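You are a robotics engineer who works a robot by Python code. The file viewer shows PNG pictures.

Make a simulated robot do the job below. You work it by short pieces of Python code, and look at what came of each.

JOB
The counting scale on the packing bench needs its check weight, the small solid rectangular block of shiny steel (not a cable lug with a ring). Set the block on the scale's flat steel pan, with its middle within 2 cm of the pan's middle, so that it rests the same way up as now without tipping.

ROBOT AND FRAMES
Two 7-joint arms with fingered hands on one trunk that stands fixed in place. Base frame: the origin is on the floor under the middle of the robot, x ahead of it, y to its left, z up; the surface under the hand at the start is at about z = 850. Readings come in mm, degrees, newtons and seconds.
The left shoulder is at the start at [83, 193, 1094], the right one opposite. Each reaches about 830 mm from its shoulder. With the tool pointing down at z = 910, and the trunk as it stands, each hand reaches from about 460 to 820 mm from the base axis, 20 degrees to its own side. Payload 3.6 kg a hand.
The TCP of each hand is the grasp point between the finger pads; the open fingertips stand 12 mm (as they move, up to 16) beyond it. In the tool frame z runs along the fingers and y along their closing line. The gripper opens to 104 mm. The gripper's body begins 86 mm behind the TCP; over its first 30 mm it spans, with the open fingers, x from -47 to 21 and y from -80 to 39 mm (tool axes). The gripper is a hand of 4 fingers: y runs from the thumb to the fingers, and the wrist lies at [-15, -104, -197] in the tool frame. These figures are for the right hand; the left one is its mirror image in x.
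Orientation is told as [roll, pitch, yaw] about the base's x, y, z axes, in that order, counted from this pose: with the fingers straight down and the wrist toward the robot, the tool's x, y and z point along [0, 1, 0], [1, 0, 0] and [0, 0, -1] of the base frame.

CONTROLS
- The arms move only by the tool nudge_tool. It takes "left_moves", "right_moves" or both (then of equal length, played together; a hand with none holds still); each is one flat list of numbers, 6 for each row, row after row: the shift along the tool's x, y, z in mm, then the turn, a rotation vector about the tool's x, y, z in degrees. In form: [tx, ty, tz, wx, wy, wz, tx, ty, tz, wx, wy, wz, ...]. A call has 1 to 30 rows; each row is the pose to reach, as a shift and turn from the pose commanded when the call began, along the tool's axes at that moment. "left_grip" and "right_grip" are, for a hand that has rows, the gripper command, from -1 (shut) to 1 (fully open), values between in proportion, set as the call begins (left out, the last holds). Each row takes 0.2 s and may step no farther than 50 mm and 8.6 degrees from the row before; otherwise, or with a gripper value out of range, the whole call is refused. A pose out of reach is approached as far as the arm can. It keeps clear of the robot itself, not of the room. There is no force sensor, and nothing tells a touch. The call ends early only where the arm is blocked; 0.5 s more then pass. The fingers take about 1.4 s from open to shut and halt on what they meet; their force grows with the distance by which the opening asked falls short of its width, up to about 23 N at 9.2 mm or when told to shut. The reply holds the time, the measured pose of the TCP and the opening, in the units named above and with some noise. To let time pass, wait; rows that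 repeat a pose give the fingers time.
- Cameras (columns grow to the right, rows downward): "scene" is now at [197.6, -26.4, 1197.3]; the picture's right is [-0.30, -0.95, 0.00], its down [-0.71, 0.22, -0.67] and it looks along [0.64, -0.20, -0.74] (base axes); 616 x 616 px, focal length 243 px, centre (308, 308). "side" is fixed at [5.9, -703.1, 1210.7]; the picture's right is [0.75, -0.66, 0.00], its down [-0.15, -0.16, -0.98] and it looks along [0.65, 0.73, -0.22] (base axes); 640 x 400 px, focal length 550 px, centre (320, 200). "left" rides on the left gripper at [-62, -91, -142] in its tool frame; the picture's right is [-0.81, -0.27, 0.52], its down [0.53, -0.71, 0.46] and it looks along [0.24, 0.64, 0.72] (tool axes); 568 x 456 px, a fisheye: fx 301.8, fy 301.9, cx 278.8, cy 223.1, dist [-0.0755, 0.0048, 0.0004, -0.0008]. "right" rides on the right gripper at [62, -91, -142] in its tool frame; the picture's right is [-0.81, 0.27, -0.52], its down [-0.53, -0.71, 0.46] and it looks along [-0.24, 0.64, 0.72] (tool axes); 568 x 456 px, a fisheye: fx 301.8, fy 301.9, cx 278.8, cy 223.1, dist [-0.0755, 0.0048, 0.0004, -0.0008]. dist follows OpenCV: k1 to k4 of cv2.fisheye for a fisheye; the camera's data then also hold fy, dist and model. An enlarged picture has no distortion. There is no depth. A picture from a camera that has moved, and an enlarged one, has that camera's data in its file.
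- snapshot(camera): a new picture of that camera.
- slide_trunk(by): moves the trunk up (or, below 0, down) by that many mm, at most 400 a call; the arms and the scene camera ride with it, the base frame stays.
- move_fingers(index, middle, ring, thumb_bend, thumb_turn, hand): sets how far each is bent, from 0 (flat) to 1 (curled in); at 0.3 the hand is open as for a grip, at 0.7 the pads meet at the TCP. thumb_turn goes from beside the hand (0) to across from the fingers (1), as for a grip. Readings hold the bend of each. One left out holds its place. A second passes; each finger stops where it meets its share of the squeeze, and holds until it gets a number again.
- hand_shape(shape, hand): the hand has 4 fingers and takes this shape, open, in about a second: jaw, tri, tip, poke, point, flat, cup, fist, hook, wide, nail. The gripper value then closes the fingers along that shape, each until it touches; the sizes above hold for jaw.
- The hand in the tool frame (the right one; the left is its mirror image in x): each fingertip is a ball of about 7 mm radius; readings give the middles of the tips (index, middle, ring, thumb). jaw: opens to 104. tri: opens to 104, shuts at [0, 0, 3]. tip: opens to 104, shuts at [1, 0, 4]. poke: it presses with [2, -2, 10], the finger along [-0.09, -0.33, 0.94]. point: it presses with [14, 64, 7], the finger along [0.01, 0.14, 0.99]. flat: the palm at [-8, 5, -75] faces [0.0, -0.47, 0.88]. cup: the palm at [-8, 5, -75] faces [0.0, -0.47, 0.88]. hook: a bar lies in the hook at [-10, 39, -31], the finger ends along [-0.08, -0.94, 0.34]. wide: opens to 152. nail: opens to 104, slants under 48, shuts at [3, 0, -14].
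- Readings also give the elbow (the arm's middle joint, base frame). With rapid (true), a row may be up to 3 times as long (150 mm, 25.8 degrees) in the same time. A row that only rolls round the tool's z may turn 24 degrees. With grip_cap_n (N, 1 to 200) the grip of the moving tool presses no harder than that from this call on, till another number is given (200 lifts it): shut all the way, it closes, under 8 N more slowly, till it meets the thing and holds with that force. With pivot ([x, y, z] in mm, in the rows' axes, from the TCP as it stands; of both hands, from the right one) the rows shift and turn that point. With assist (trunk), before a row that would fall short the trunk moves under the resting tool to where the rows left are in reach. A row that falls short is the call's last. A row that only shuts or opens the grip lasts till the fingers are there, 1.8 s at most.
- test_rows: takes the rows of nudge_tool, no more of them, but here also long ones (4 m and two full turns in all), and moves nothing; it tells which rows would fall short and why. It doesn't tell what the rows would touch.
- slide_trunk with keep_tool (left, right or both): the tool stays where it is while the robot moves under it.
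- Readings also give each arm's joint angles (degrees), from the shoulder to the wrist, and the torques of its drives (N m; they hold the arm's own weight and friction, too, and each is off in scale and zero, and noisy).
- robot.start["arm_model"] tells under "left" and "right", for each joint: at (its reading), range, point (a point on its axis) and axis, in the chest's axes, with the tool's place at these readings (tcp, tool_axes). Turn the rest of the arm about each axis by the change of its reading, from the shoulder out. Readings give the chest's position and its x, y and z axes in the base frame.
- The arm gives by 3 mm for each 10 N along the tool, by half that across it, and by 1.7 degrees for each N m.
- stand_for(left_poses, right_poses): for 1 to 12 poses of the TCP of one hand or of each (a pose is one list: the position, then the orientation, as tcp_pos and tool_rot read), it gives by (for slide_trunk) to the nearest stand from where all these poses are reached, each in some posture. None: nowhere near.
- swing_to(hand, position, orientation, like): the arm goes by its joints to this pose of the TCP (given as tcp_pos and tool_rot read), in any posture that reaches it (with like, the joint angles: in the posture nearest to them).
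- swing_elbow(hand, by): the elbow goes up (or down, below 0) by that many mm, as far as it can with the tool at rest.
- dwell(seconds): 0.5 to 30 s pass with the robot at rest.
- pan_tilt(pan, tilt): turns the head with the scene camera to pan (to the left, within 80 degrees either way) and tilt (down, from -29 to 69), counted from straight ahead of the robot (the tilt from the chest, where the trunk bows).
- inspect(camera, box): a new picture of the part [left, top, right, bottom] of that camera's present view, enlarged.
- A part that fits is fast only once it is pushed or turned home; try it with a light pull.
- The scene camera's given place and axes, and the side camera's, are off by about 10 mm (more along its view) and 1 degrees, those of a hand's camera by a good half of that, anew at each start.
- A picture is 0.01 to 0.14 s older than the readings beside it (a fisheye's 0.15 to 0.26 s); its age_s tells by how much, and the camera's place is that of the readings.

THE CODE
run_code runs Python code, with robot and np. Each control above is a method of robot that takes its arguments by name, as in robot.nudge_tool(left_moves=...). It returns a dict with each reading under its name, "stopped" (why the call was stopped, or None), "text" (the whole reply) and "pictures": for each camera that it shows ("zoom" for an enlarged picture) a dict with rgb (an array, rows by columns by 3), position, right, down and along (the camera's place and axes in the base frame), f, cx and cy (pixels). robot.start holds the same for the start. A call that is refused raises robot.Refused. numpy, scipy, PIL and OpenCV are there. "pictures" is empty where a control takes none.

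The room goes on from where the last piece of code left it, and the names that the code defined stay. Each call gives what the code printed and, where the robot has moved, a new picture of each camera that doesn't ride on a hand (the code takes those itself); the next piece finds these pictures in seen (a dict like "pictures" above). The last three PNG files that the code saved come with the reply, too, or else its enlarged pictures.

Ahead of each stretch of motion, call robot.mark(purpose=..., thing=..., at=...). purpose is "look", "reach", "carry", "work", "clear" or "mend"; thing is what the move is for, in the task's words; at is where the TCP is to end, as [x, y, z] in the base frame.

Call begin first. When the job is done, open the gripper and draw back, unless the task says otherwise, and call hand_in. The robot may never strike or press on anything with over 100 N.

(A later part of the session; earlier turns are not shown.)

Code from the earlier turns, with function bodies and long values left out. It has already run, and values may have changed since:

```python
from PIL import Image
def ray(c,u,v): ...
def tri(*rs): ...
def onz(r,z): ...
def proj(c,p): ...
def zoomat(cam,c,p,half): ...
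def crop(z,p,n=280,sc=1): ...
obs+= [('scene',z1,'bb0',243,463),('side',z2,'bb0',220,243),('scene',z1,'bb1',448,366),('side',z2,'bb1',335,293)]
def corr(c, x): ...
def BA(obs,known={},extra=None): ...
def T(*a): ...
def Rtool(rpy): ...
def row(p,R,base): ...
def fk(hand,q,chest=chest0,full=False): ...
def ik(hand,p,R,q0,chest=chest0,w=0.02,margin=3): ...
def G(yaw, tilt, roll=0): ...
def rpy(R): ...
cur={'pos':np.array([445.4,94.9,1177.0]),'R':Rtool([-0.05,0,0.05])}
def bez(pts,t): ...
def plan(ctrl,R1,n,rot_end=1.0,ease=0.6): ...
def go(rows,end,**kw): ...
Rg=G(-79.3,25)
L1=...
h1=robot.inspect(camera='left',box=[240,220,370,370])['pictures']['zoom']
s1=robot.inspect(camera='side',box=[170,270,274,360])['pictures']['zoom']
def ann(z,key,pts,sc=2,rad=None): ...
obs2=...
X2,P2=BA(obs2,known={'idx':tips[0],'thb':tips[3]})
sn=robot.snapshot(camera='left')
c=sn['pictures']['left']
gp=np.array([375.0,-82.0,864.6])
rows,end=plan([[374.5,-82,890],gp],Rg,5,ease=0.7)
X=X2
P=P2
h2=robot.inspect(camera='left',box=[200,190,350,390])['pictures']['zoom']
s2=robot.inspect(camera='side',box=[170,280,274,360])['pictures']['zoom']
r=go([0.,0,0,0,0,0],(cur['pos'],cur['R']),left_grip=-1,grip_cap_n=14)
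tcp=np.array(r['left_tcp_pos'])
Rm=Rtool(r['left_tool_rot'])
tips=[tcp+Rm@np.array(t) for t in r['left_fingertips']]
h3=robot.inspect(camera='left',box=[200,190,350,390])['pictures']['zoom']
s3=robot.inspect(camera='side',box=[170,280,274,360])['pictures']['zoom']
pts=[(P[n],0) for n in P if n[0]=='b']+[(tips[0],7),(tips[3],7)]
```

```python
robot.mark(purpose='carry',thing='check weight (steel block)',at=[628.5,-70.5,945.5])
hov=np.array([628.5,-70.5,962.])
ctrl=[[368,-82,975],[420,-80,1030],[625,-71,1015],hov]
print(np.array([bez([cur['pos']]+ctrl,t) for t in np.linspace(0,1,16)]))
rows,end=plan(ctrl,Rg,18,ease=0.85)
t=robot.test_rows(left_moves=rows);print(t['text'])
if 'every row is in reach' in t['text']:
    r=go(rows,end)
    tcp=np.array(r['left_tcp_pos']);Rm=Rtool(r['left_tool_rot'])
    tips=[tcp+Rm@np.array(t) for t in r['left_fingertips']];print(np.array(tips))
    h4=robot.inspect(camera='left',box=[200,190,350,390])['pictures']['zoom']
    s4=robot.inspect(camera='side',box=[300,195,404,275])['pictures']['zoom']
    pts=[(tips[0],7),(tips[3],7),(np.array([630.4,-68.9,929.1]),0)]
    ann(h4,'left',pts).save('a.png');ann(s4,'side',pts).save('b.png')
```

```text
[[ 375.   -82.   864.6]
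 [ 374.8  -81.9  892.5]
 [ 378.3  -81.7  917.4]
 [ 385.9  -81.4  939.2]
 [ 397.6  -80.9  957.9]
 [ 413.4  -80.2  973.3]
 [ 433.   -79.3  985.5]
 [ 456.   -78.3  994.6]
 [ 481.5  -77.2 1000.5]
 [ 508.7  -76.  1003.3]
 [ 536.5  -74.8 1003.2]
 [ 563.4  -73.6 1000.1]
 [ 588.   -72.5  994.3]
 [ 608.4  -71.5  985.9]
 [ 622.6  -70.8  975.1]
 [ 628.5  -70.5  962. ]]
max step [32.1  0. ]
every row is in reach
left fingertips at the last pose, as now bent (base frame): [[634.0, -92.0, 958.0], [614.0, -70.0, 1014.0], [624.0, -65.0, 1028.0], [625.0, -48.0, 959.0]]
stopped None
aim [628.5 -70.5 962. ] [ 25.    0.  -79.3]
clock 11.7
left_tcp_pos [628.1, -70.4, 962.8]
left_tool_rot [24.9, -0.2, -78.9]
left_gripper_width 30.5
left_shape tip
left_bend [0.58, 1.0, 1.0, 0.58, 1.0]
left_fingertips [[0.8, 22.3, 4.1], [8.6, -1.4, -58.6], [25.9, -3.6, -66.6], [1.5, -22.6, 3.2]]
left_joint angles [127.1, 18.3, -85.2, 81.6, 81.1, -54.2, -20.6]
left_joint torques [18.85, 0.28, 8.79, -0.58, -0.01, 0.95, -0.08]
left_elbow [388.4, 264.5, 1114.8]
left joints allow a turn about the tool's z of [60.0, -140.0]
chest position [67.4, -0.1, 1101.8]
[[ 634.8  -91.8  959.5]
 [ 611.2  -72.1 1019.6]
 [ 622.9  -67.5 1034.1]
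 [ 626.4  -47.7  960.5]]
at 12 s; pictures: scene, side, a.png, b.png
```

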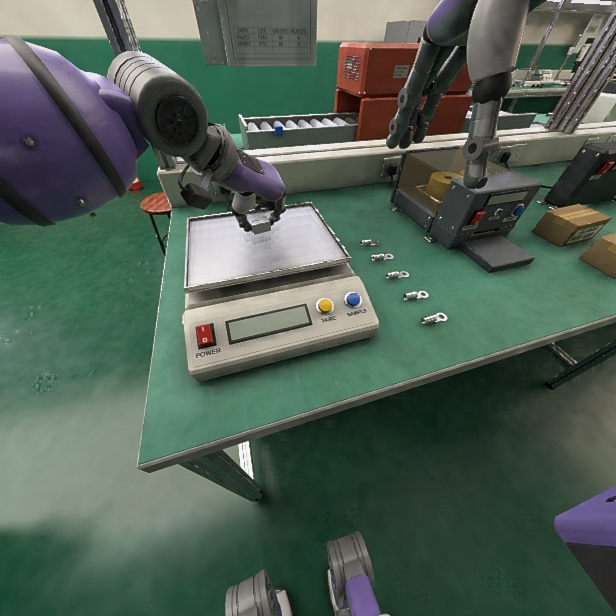

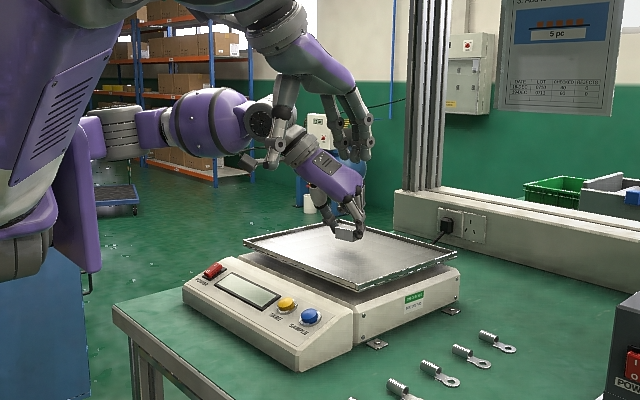

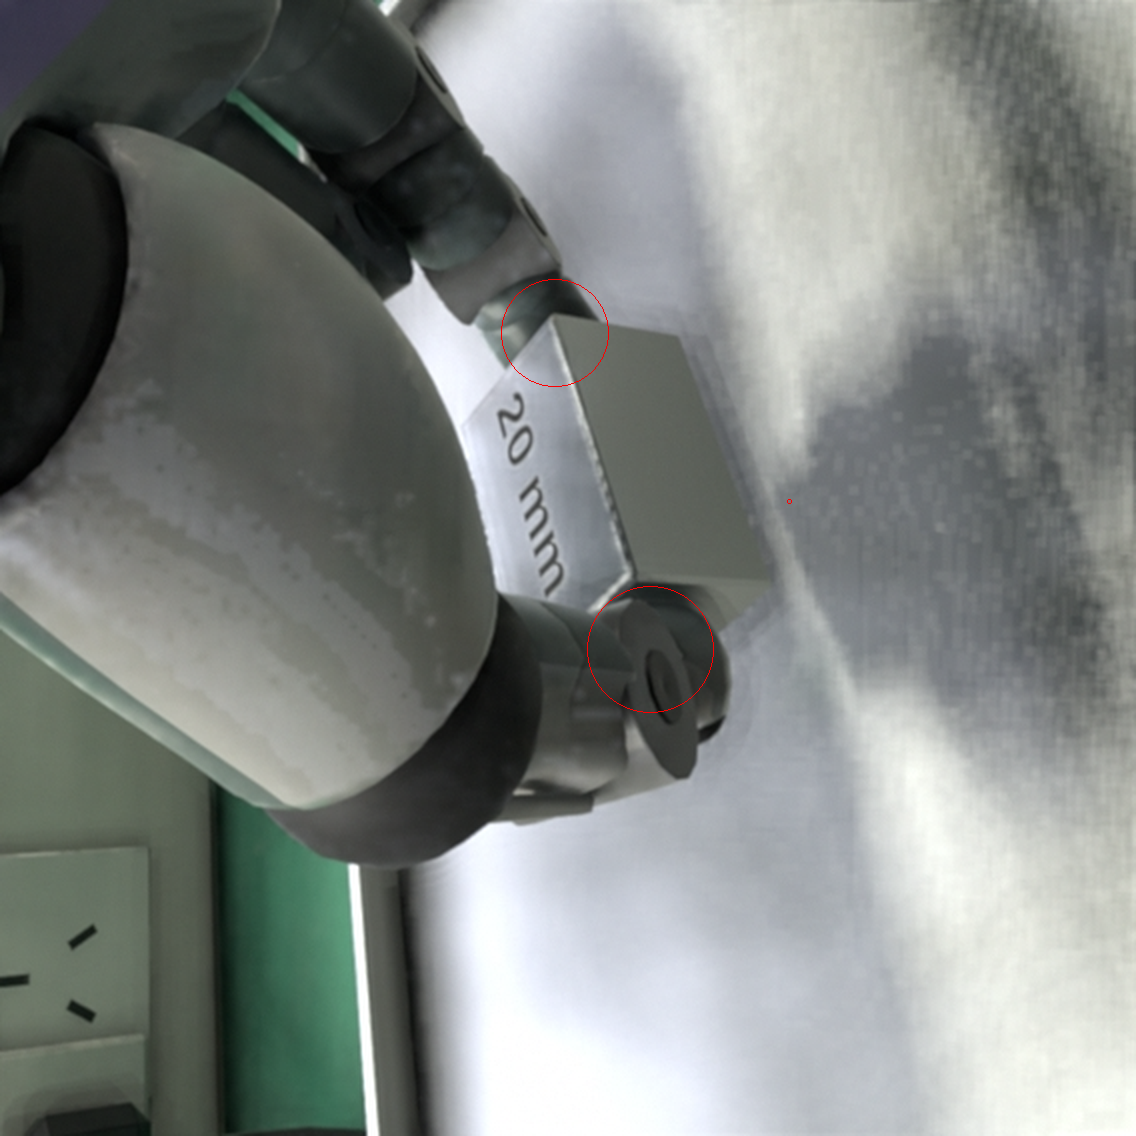

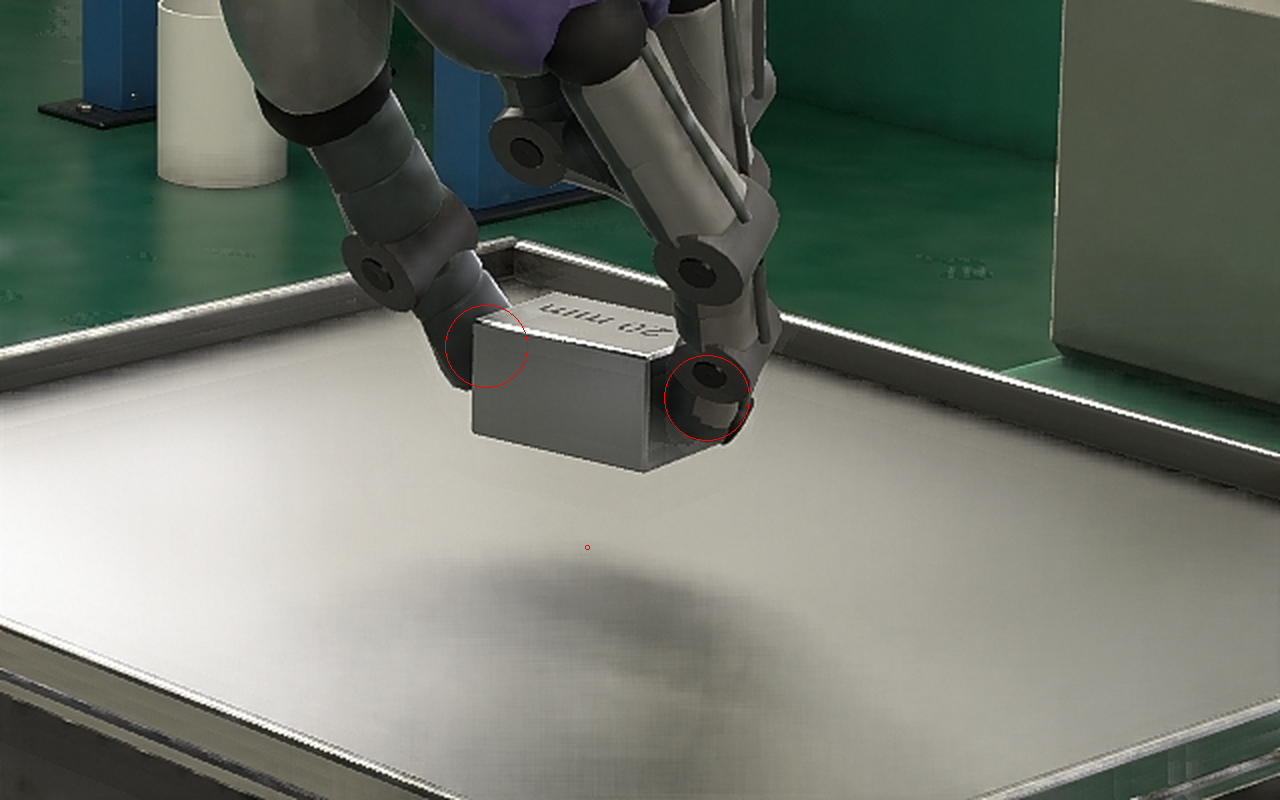

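```python
c4=robot.inspect(camera='scene',box=[232,195,292,255])['pictures']['zoom']
Image.fromarray(c4['rgb']).save('a.png')
cs=corr(s4,X['side']);ch=corr(h4,X['left'])
for n,a,b in (('bb1',(644,471),(675,337)),('bb0',(473,431),(769,580)),('blk1',(647,357),(553,314)),('blk0',(474,320),(635,577))):
    print(n,tri(ray(cs,a[0]/2,a[1]/2),ray(ch,b[0]/2,b[1]/2)))
cs3=corr(s3,X['side']);ch3=corr(h3,X['left'])
for n,a,b in (('bb1',(660,686),(682,332)),('bb0',(486,612),(776,580)),('blk1',(659,556),(560,310)),('blk0',(482,483),(641,572))):
    print('before',n,tri(ray(cs3,a[0]/2,a[1]/2),ray(ch3,b[0]/2,b[1]/2)))
# pan floor at far-left inner corner
for uv in ((515,238),(515,276)):
    o,dd=ray(cs,uv[0]/2,uv[1]/2);print(o+dd*(P['pan3'][0]-(0 if uv[1]<250 else 3)-o[0])/dd[0])
e=robot.inspect(camera='side',box=[345,275,373,300])['pictures']['zoom']
Image.fromarray(e['rgb']).resize((1280,800),Image.LANCZOS).save('b.png');print(e['f'])
```

```text
bb1 (array([624.6, -87.7, 948. ]), [np.float64(0.06850528374413357), np.float64(0.06850528374424139)])
bb0 (array([618.2, -53.2, 948.2]), [np.float64(0.09026013024771674), np.float64(0.09026013024789746)])
blk1 (array([624.4, -87.9, 967.5]), [np.float64(0.0993409121750982), np.float64(0.09934091217506115)])
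blk0 (array([618.4, -52.9, 967.4]), [np.float64(0.13631695688620937), np.float64(0.13631695688627318)])
before bb1 (array([ 366.9, -100.4,  849.8]), [np.float64(0.04369307172591695), np.float64(0.043693071725842865)])
before bb0 (array([360.4, -65.6, 849.9]), [np.float64(0.20377262267114366), np.float64(0.2037726226712279)])
before blk1 (array([ 367.1, -100.7,  868.9]), [np.float64(0.2532622490261215), np.float64(0.25326224902600175)])
before blk0 (array([360.4, -65.7, 869.3]), [np.float64(0.01267146712545716), np.float64(0.012671467125646853)])
[746.2  70.1 936.4]
[743.2  66.9 929.7]
8791.9
at 12 s; pictures: a.png, b.png
```

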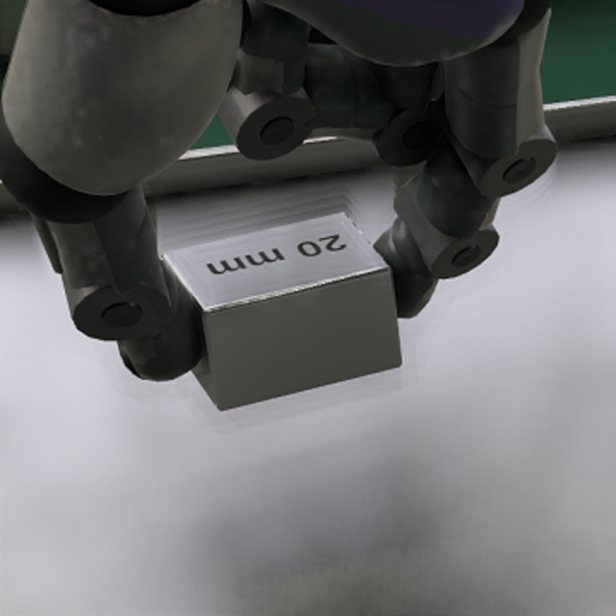

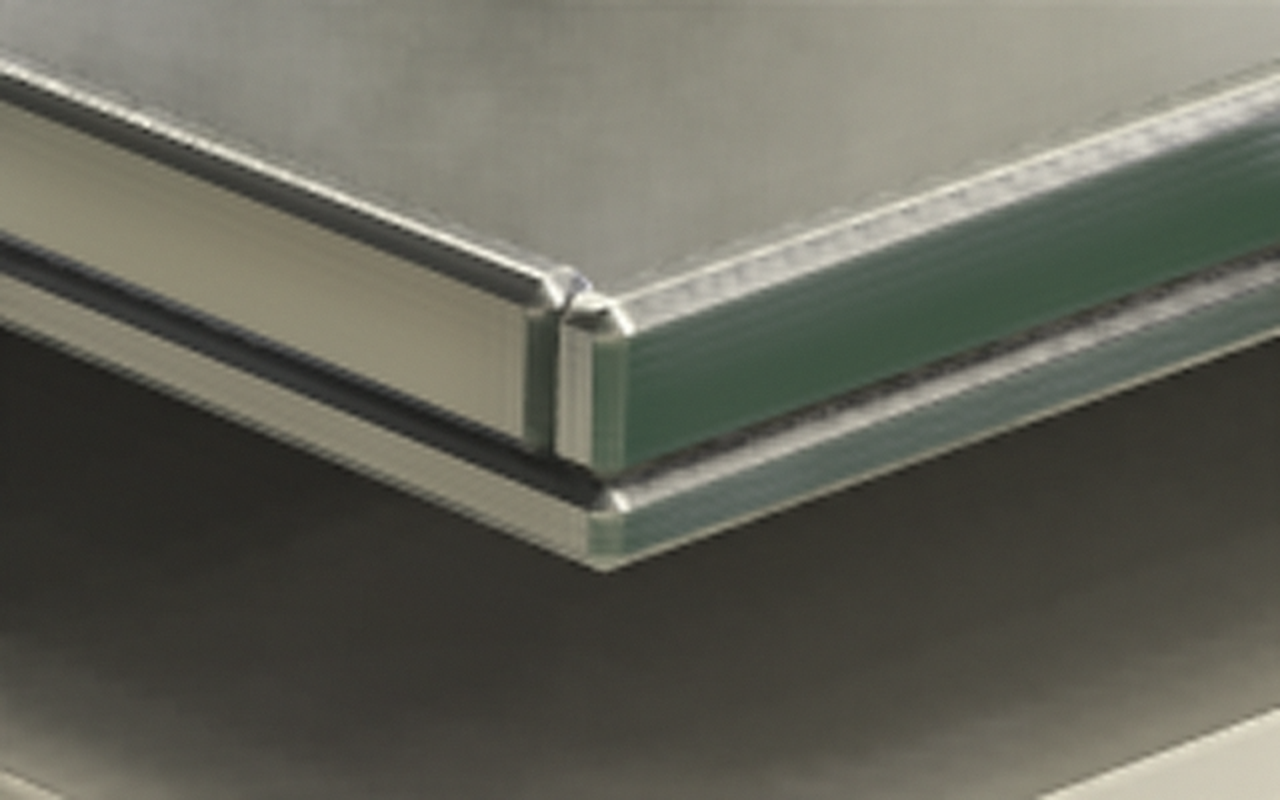

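```python
tgt=cur['pos']+np.array([-1.8,-0.5,-20.0])
robot.mark(purpose='carry',thing='check weight (steel block)',at=[float(v) for v in tgt])
rows=[]
for f in (0.25,0.55,0.78,0.92,1.0): rows+=row(cur['pos']+(tgt-cur['pos'])*f,Rg,cur)
r=go([float(x) for x in rows],(tgt,Rg))
h5=robot.inspect(camera='left',box=[200,190,350,390])['pictures']['zoom']
s5=robot.inspect(camera='side',box=[300,195,404,275])['pictures']['zoom']
pts=[(np.array([630.4,-68.9,928.7]),0)]
ann(h5,'left',pts).save('a.png');ann(s5,'side',pts).save('b.png')
```

```text
stopped None
aim [626.7 -71.  942. ] [ 25.    0.  -79.3]
clock 13.0
left_tcp_pos [626.8, -71.8, 944.6]
left_tool_rot [25.0, -0.3, -79.0]
left_gripper_width 30.7
left_shape tip
left_bend [0.58, 1.0, 1.0, 0.58, 1.0]
left_fingertips [[0.8, 22.3, 4.1], [8.6, -1.4, -58.6], [25.9, -3.6, -66.6], [0.7, -22.7, 2.1]]
left_joint angles [125.6, 18.6, -87.2, 82.8, 79.2, -51.6, -19.1]
left_joint torques [17.2, 0.86, 7.59, -0.61, 0.24, 0.37, -0.11]
left_elbow [386.3, 264.3, 1106.0]
left joints allow a turn about the tool's z of [60.0, -160.0]
chest position [66.8, 0.3, 1102.1]
at 13 s; pictures: scene, side, a.png, b.png
```

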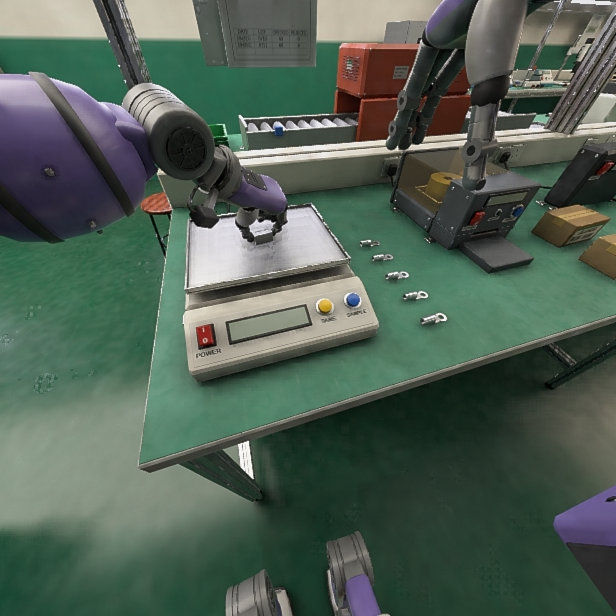

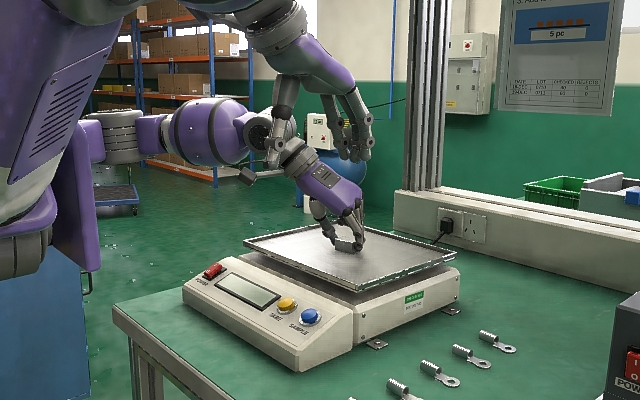

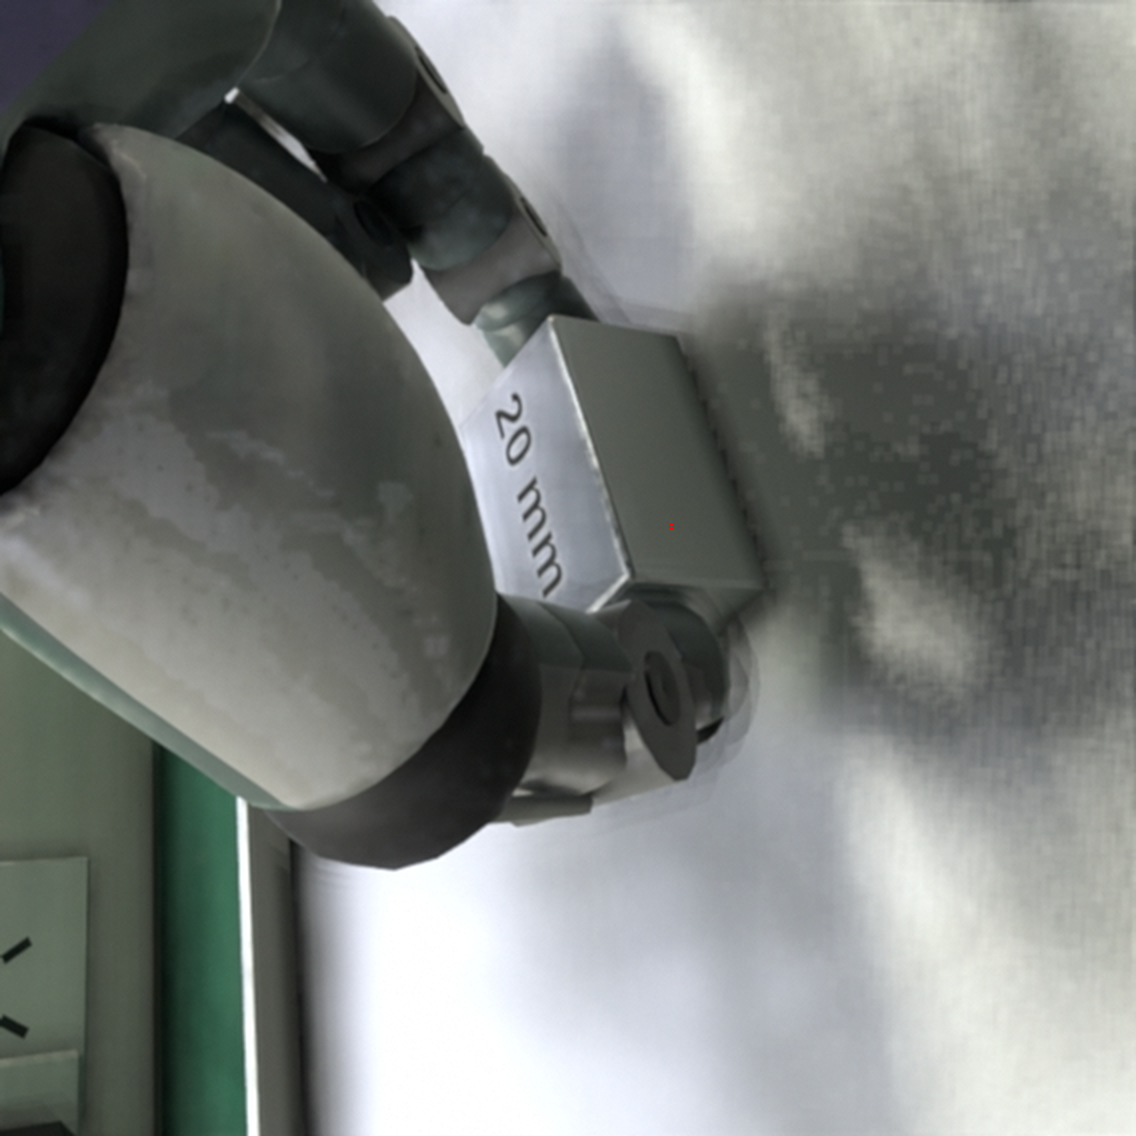

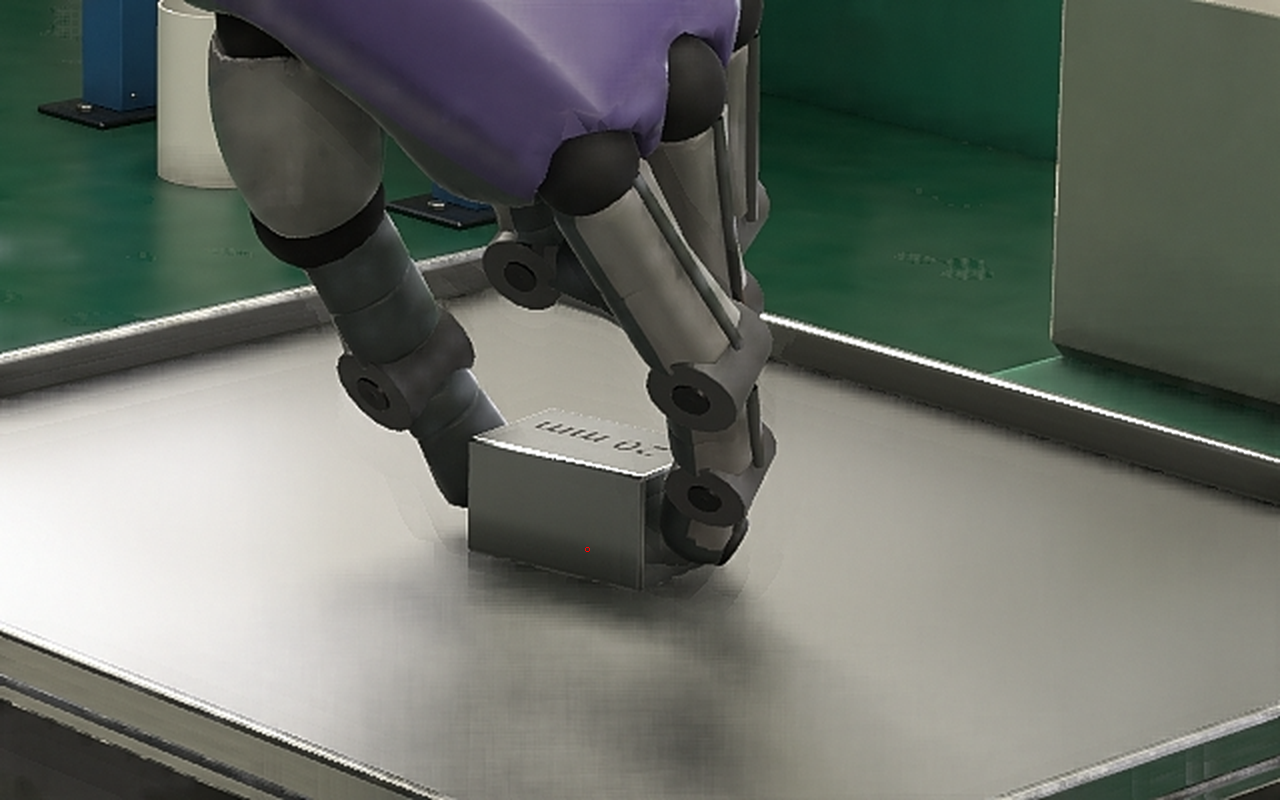

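```python
away=np.array([545,10,1075.])
robot.mark(purpose='clear',thing='check weight (steel block)',at=[float(v) for v in away])
r=go([0.,0,0,0,0,0],(cur['pos'],cur['R']),left_grip=0.25)
if r['left_gripper_width']>50:
    rows,end=plan([[626,-71,1010],[600,-50,1050],away],Rg,10,ease=0.85)
    t=robot.test_rows(left_moves=rows);print(t['text'])
    if 'every row is in reach' in t['text']:
        r=go(rows,end,left_grip=1.0)
s6=robot.inspect(camera='side',box=[300,195,404,275])['pictures']['zoom']
c6=robot.inspect(camera='scene',box=[175,150,365,340])['pictures']['zoom']
c7=robot.inspect(camera='scene',box=[234,208,294,268])['pictures']['zoom']
Image.fromarray(c6['rgb']).save('a.png');ann(s6,'side',pts).save('b.png');Image.fromarray(c7['rgb']).save('c.png')
```

```text
stopped None
aim [626.7 -71.  942. ] [ 25.    0.  -79.3]
clock 14.7
left_tcp_pos [627.7, -73.0, 940.0]
left_tool_rot [24.9, -0.2, -79.0]
left_gripper_width 65.5
left_shape tip
left_bend [0.44, 0.93, 0.95, 0.45, 1.0]
left_fingertips [[-0.4, 39.2, 3.3], [8.8, -4.7, -47.6], [24.6, -6.5, -55.8], [0.0, -40.6, 2.1]]
left_joint angles [125.4, 18.6, -87.3, 82.8, 79.1, -51.5, -19.0]
left_joint torques [18.58, 0.13, 8.21, -0.66, 0.09, 0.64, -0.1]
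left_elbow [387.3, 259.5, 1106.0]
left joints allow a turn about the tool's z of [60.0, -160.0]
chest position [66.9, 0.3, 1102.1]
max step [25.3  0. ]
every row is in reach
left fingertips at the last pose, as now bent (base frame): [[554.0, -29.0, 1071.0], [532.0, 11.0, 1122.0], [542.0, 16.0, 1136.0], [539.0, 49.0, 1072.0]]
stopped None
aim [ 545.   10. 1075.] [ 25.    0.  -79.3]
clock 17.1
left_tcp_pos [543.5, 9.0, 1073.4]
left_tool_rot [25.1, -0.2, -79.1]
left_gripper_width 97.4
left_shape tip
left_bend [0.31, 0.93, 0.95, 0.33, 0.97]
left_fingertips [[-0.7, 57.8, 2.1], [8.9, -3.8, -46.3], [24.6, -6.5, -55.8], [-0.1, -59.3, 1.6]]
left_joint angles [138.4, 35.5, -79.0, 103.5, 91.0, -65.2, -14.4]
left_joint torques [16.2, -0.42, 8.07, -2.41, 0.13, 0.62, -0.09]
left_elbow [343.4, 350.6, 1170.5]
left joints allow a turn about the tool's z of [150.0, -190.0]
chest position [66.1, 0.1, 1103.9]
at 17 s; pictures: scene, side, a.png, b.png, c.png
```

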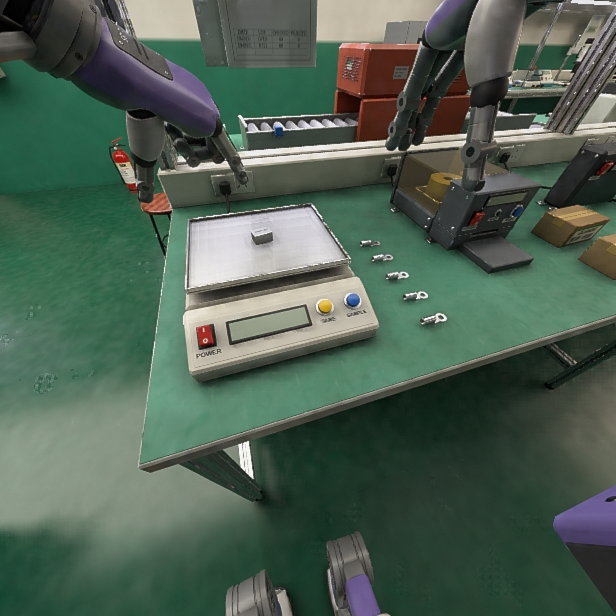

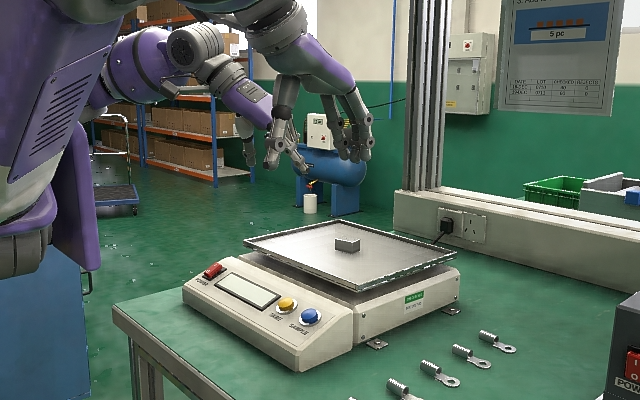

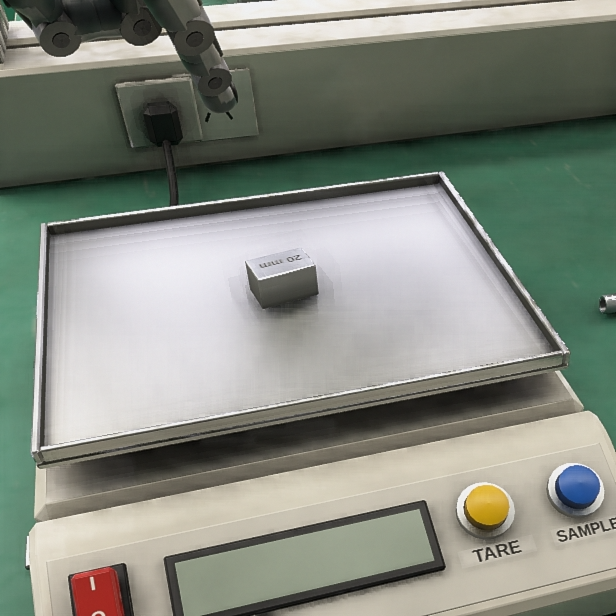

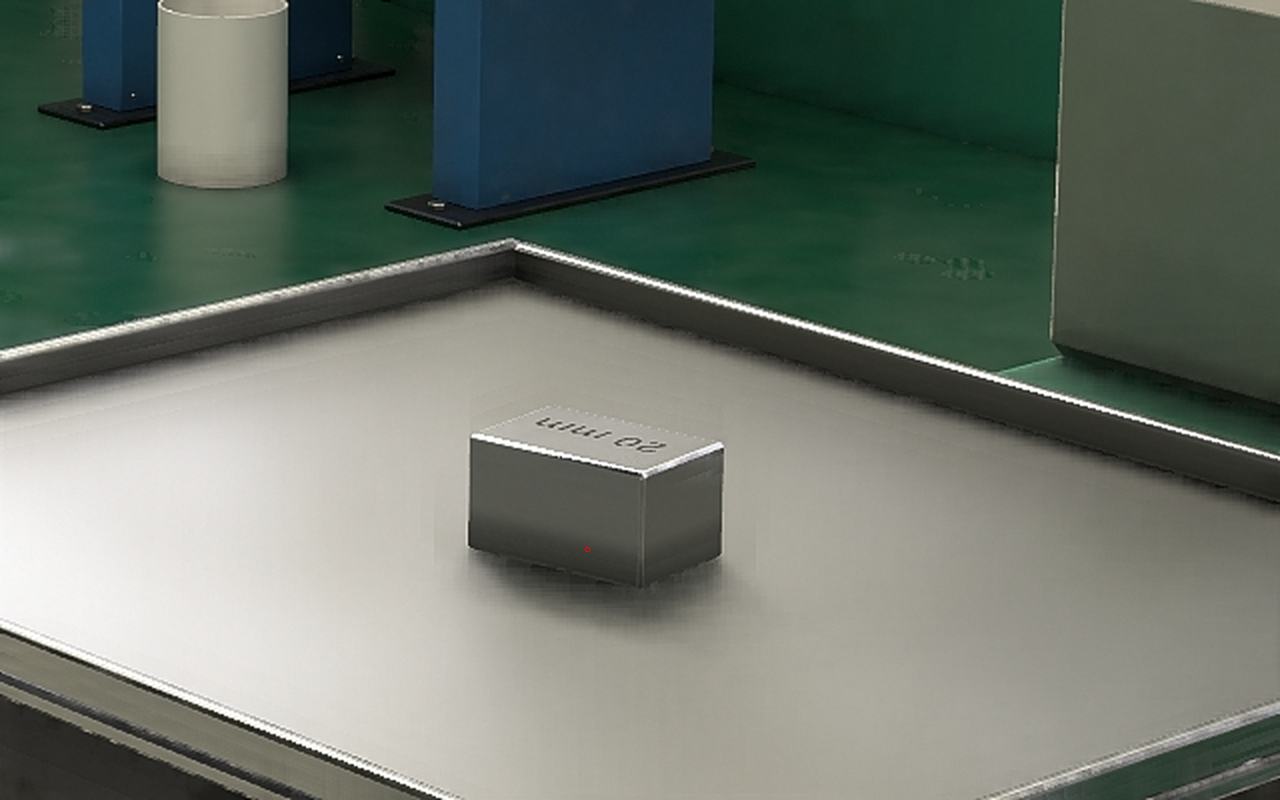

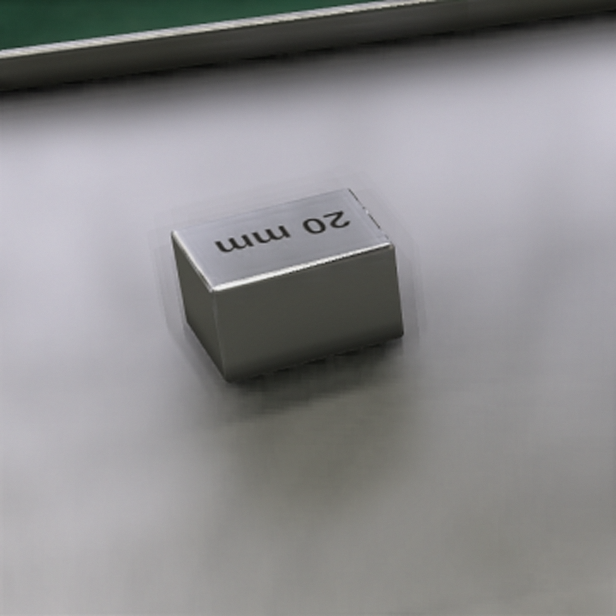

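```python
a=corr(c7,X['scene']);b=corr(s6,X['side'])
Q=np.array([tri(ray(a,*u),ray(b,v[0]/2,v[1]/2))[0] for u,v in (((213,290),(470,436)),((394,244),(644,475)),((349,188),(723,444)),((171,231),(552,404)))])
pm=np.mean([P['pan%d'%j] for j in range(4)],0)
print(Q,Q.mean(0),pm,np.linalg.norm((Q.mean(0)-pm)[:2]))
```

```text
[[616.1 -54.9 948.2]
 [622.4 -89.8 948.2]
 [645.1 -85.8 948.1]
 [639.2 -50.6 948.3]] [630.7 -70.3 948.2] [630.4 -68.9 936.3] 1.3773277423114345
at 17 s; pictures: none, as the robot has not moved
```

Request:
hand_in()

```text
Handed in.
```

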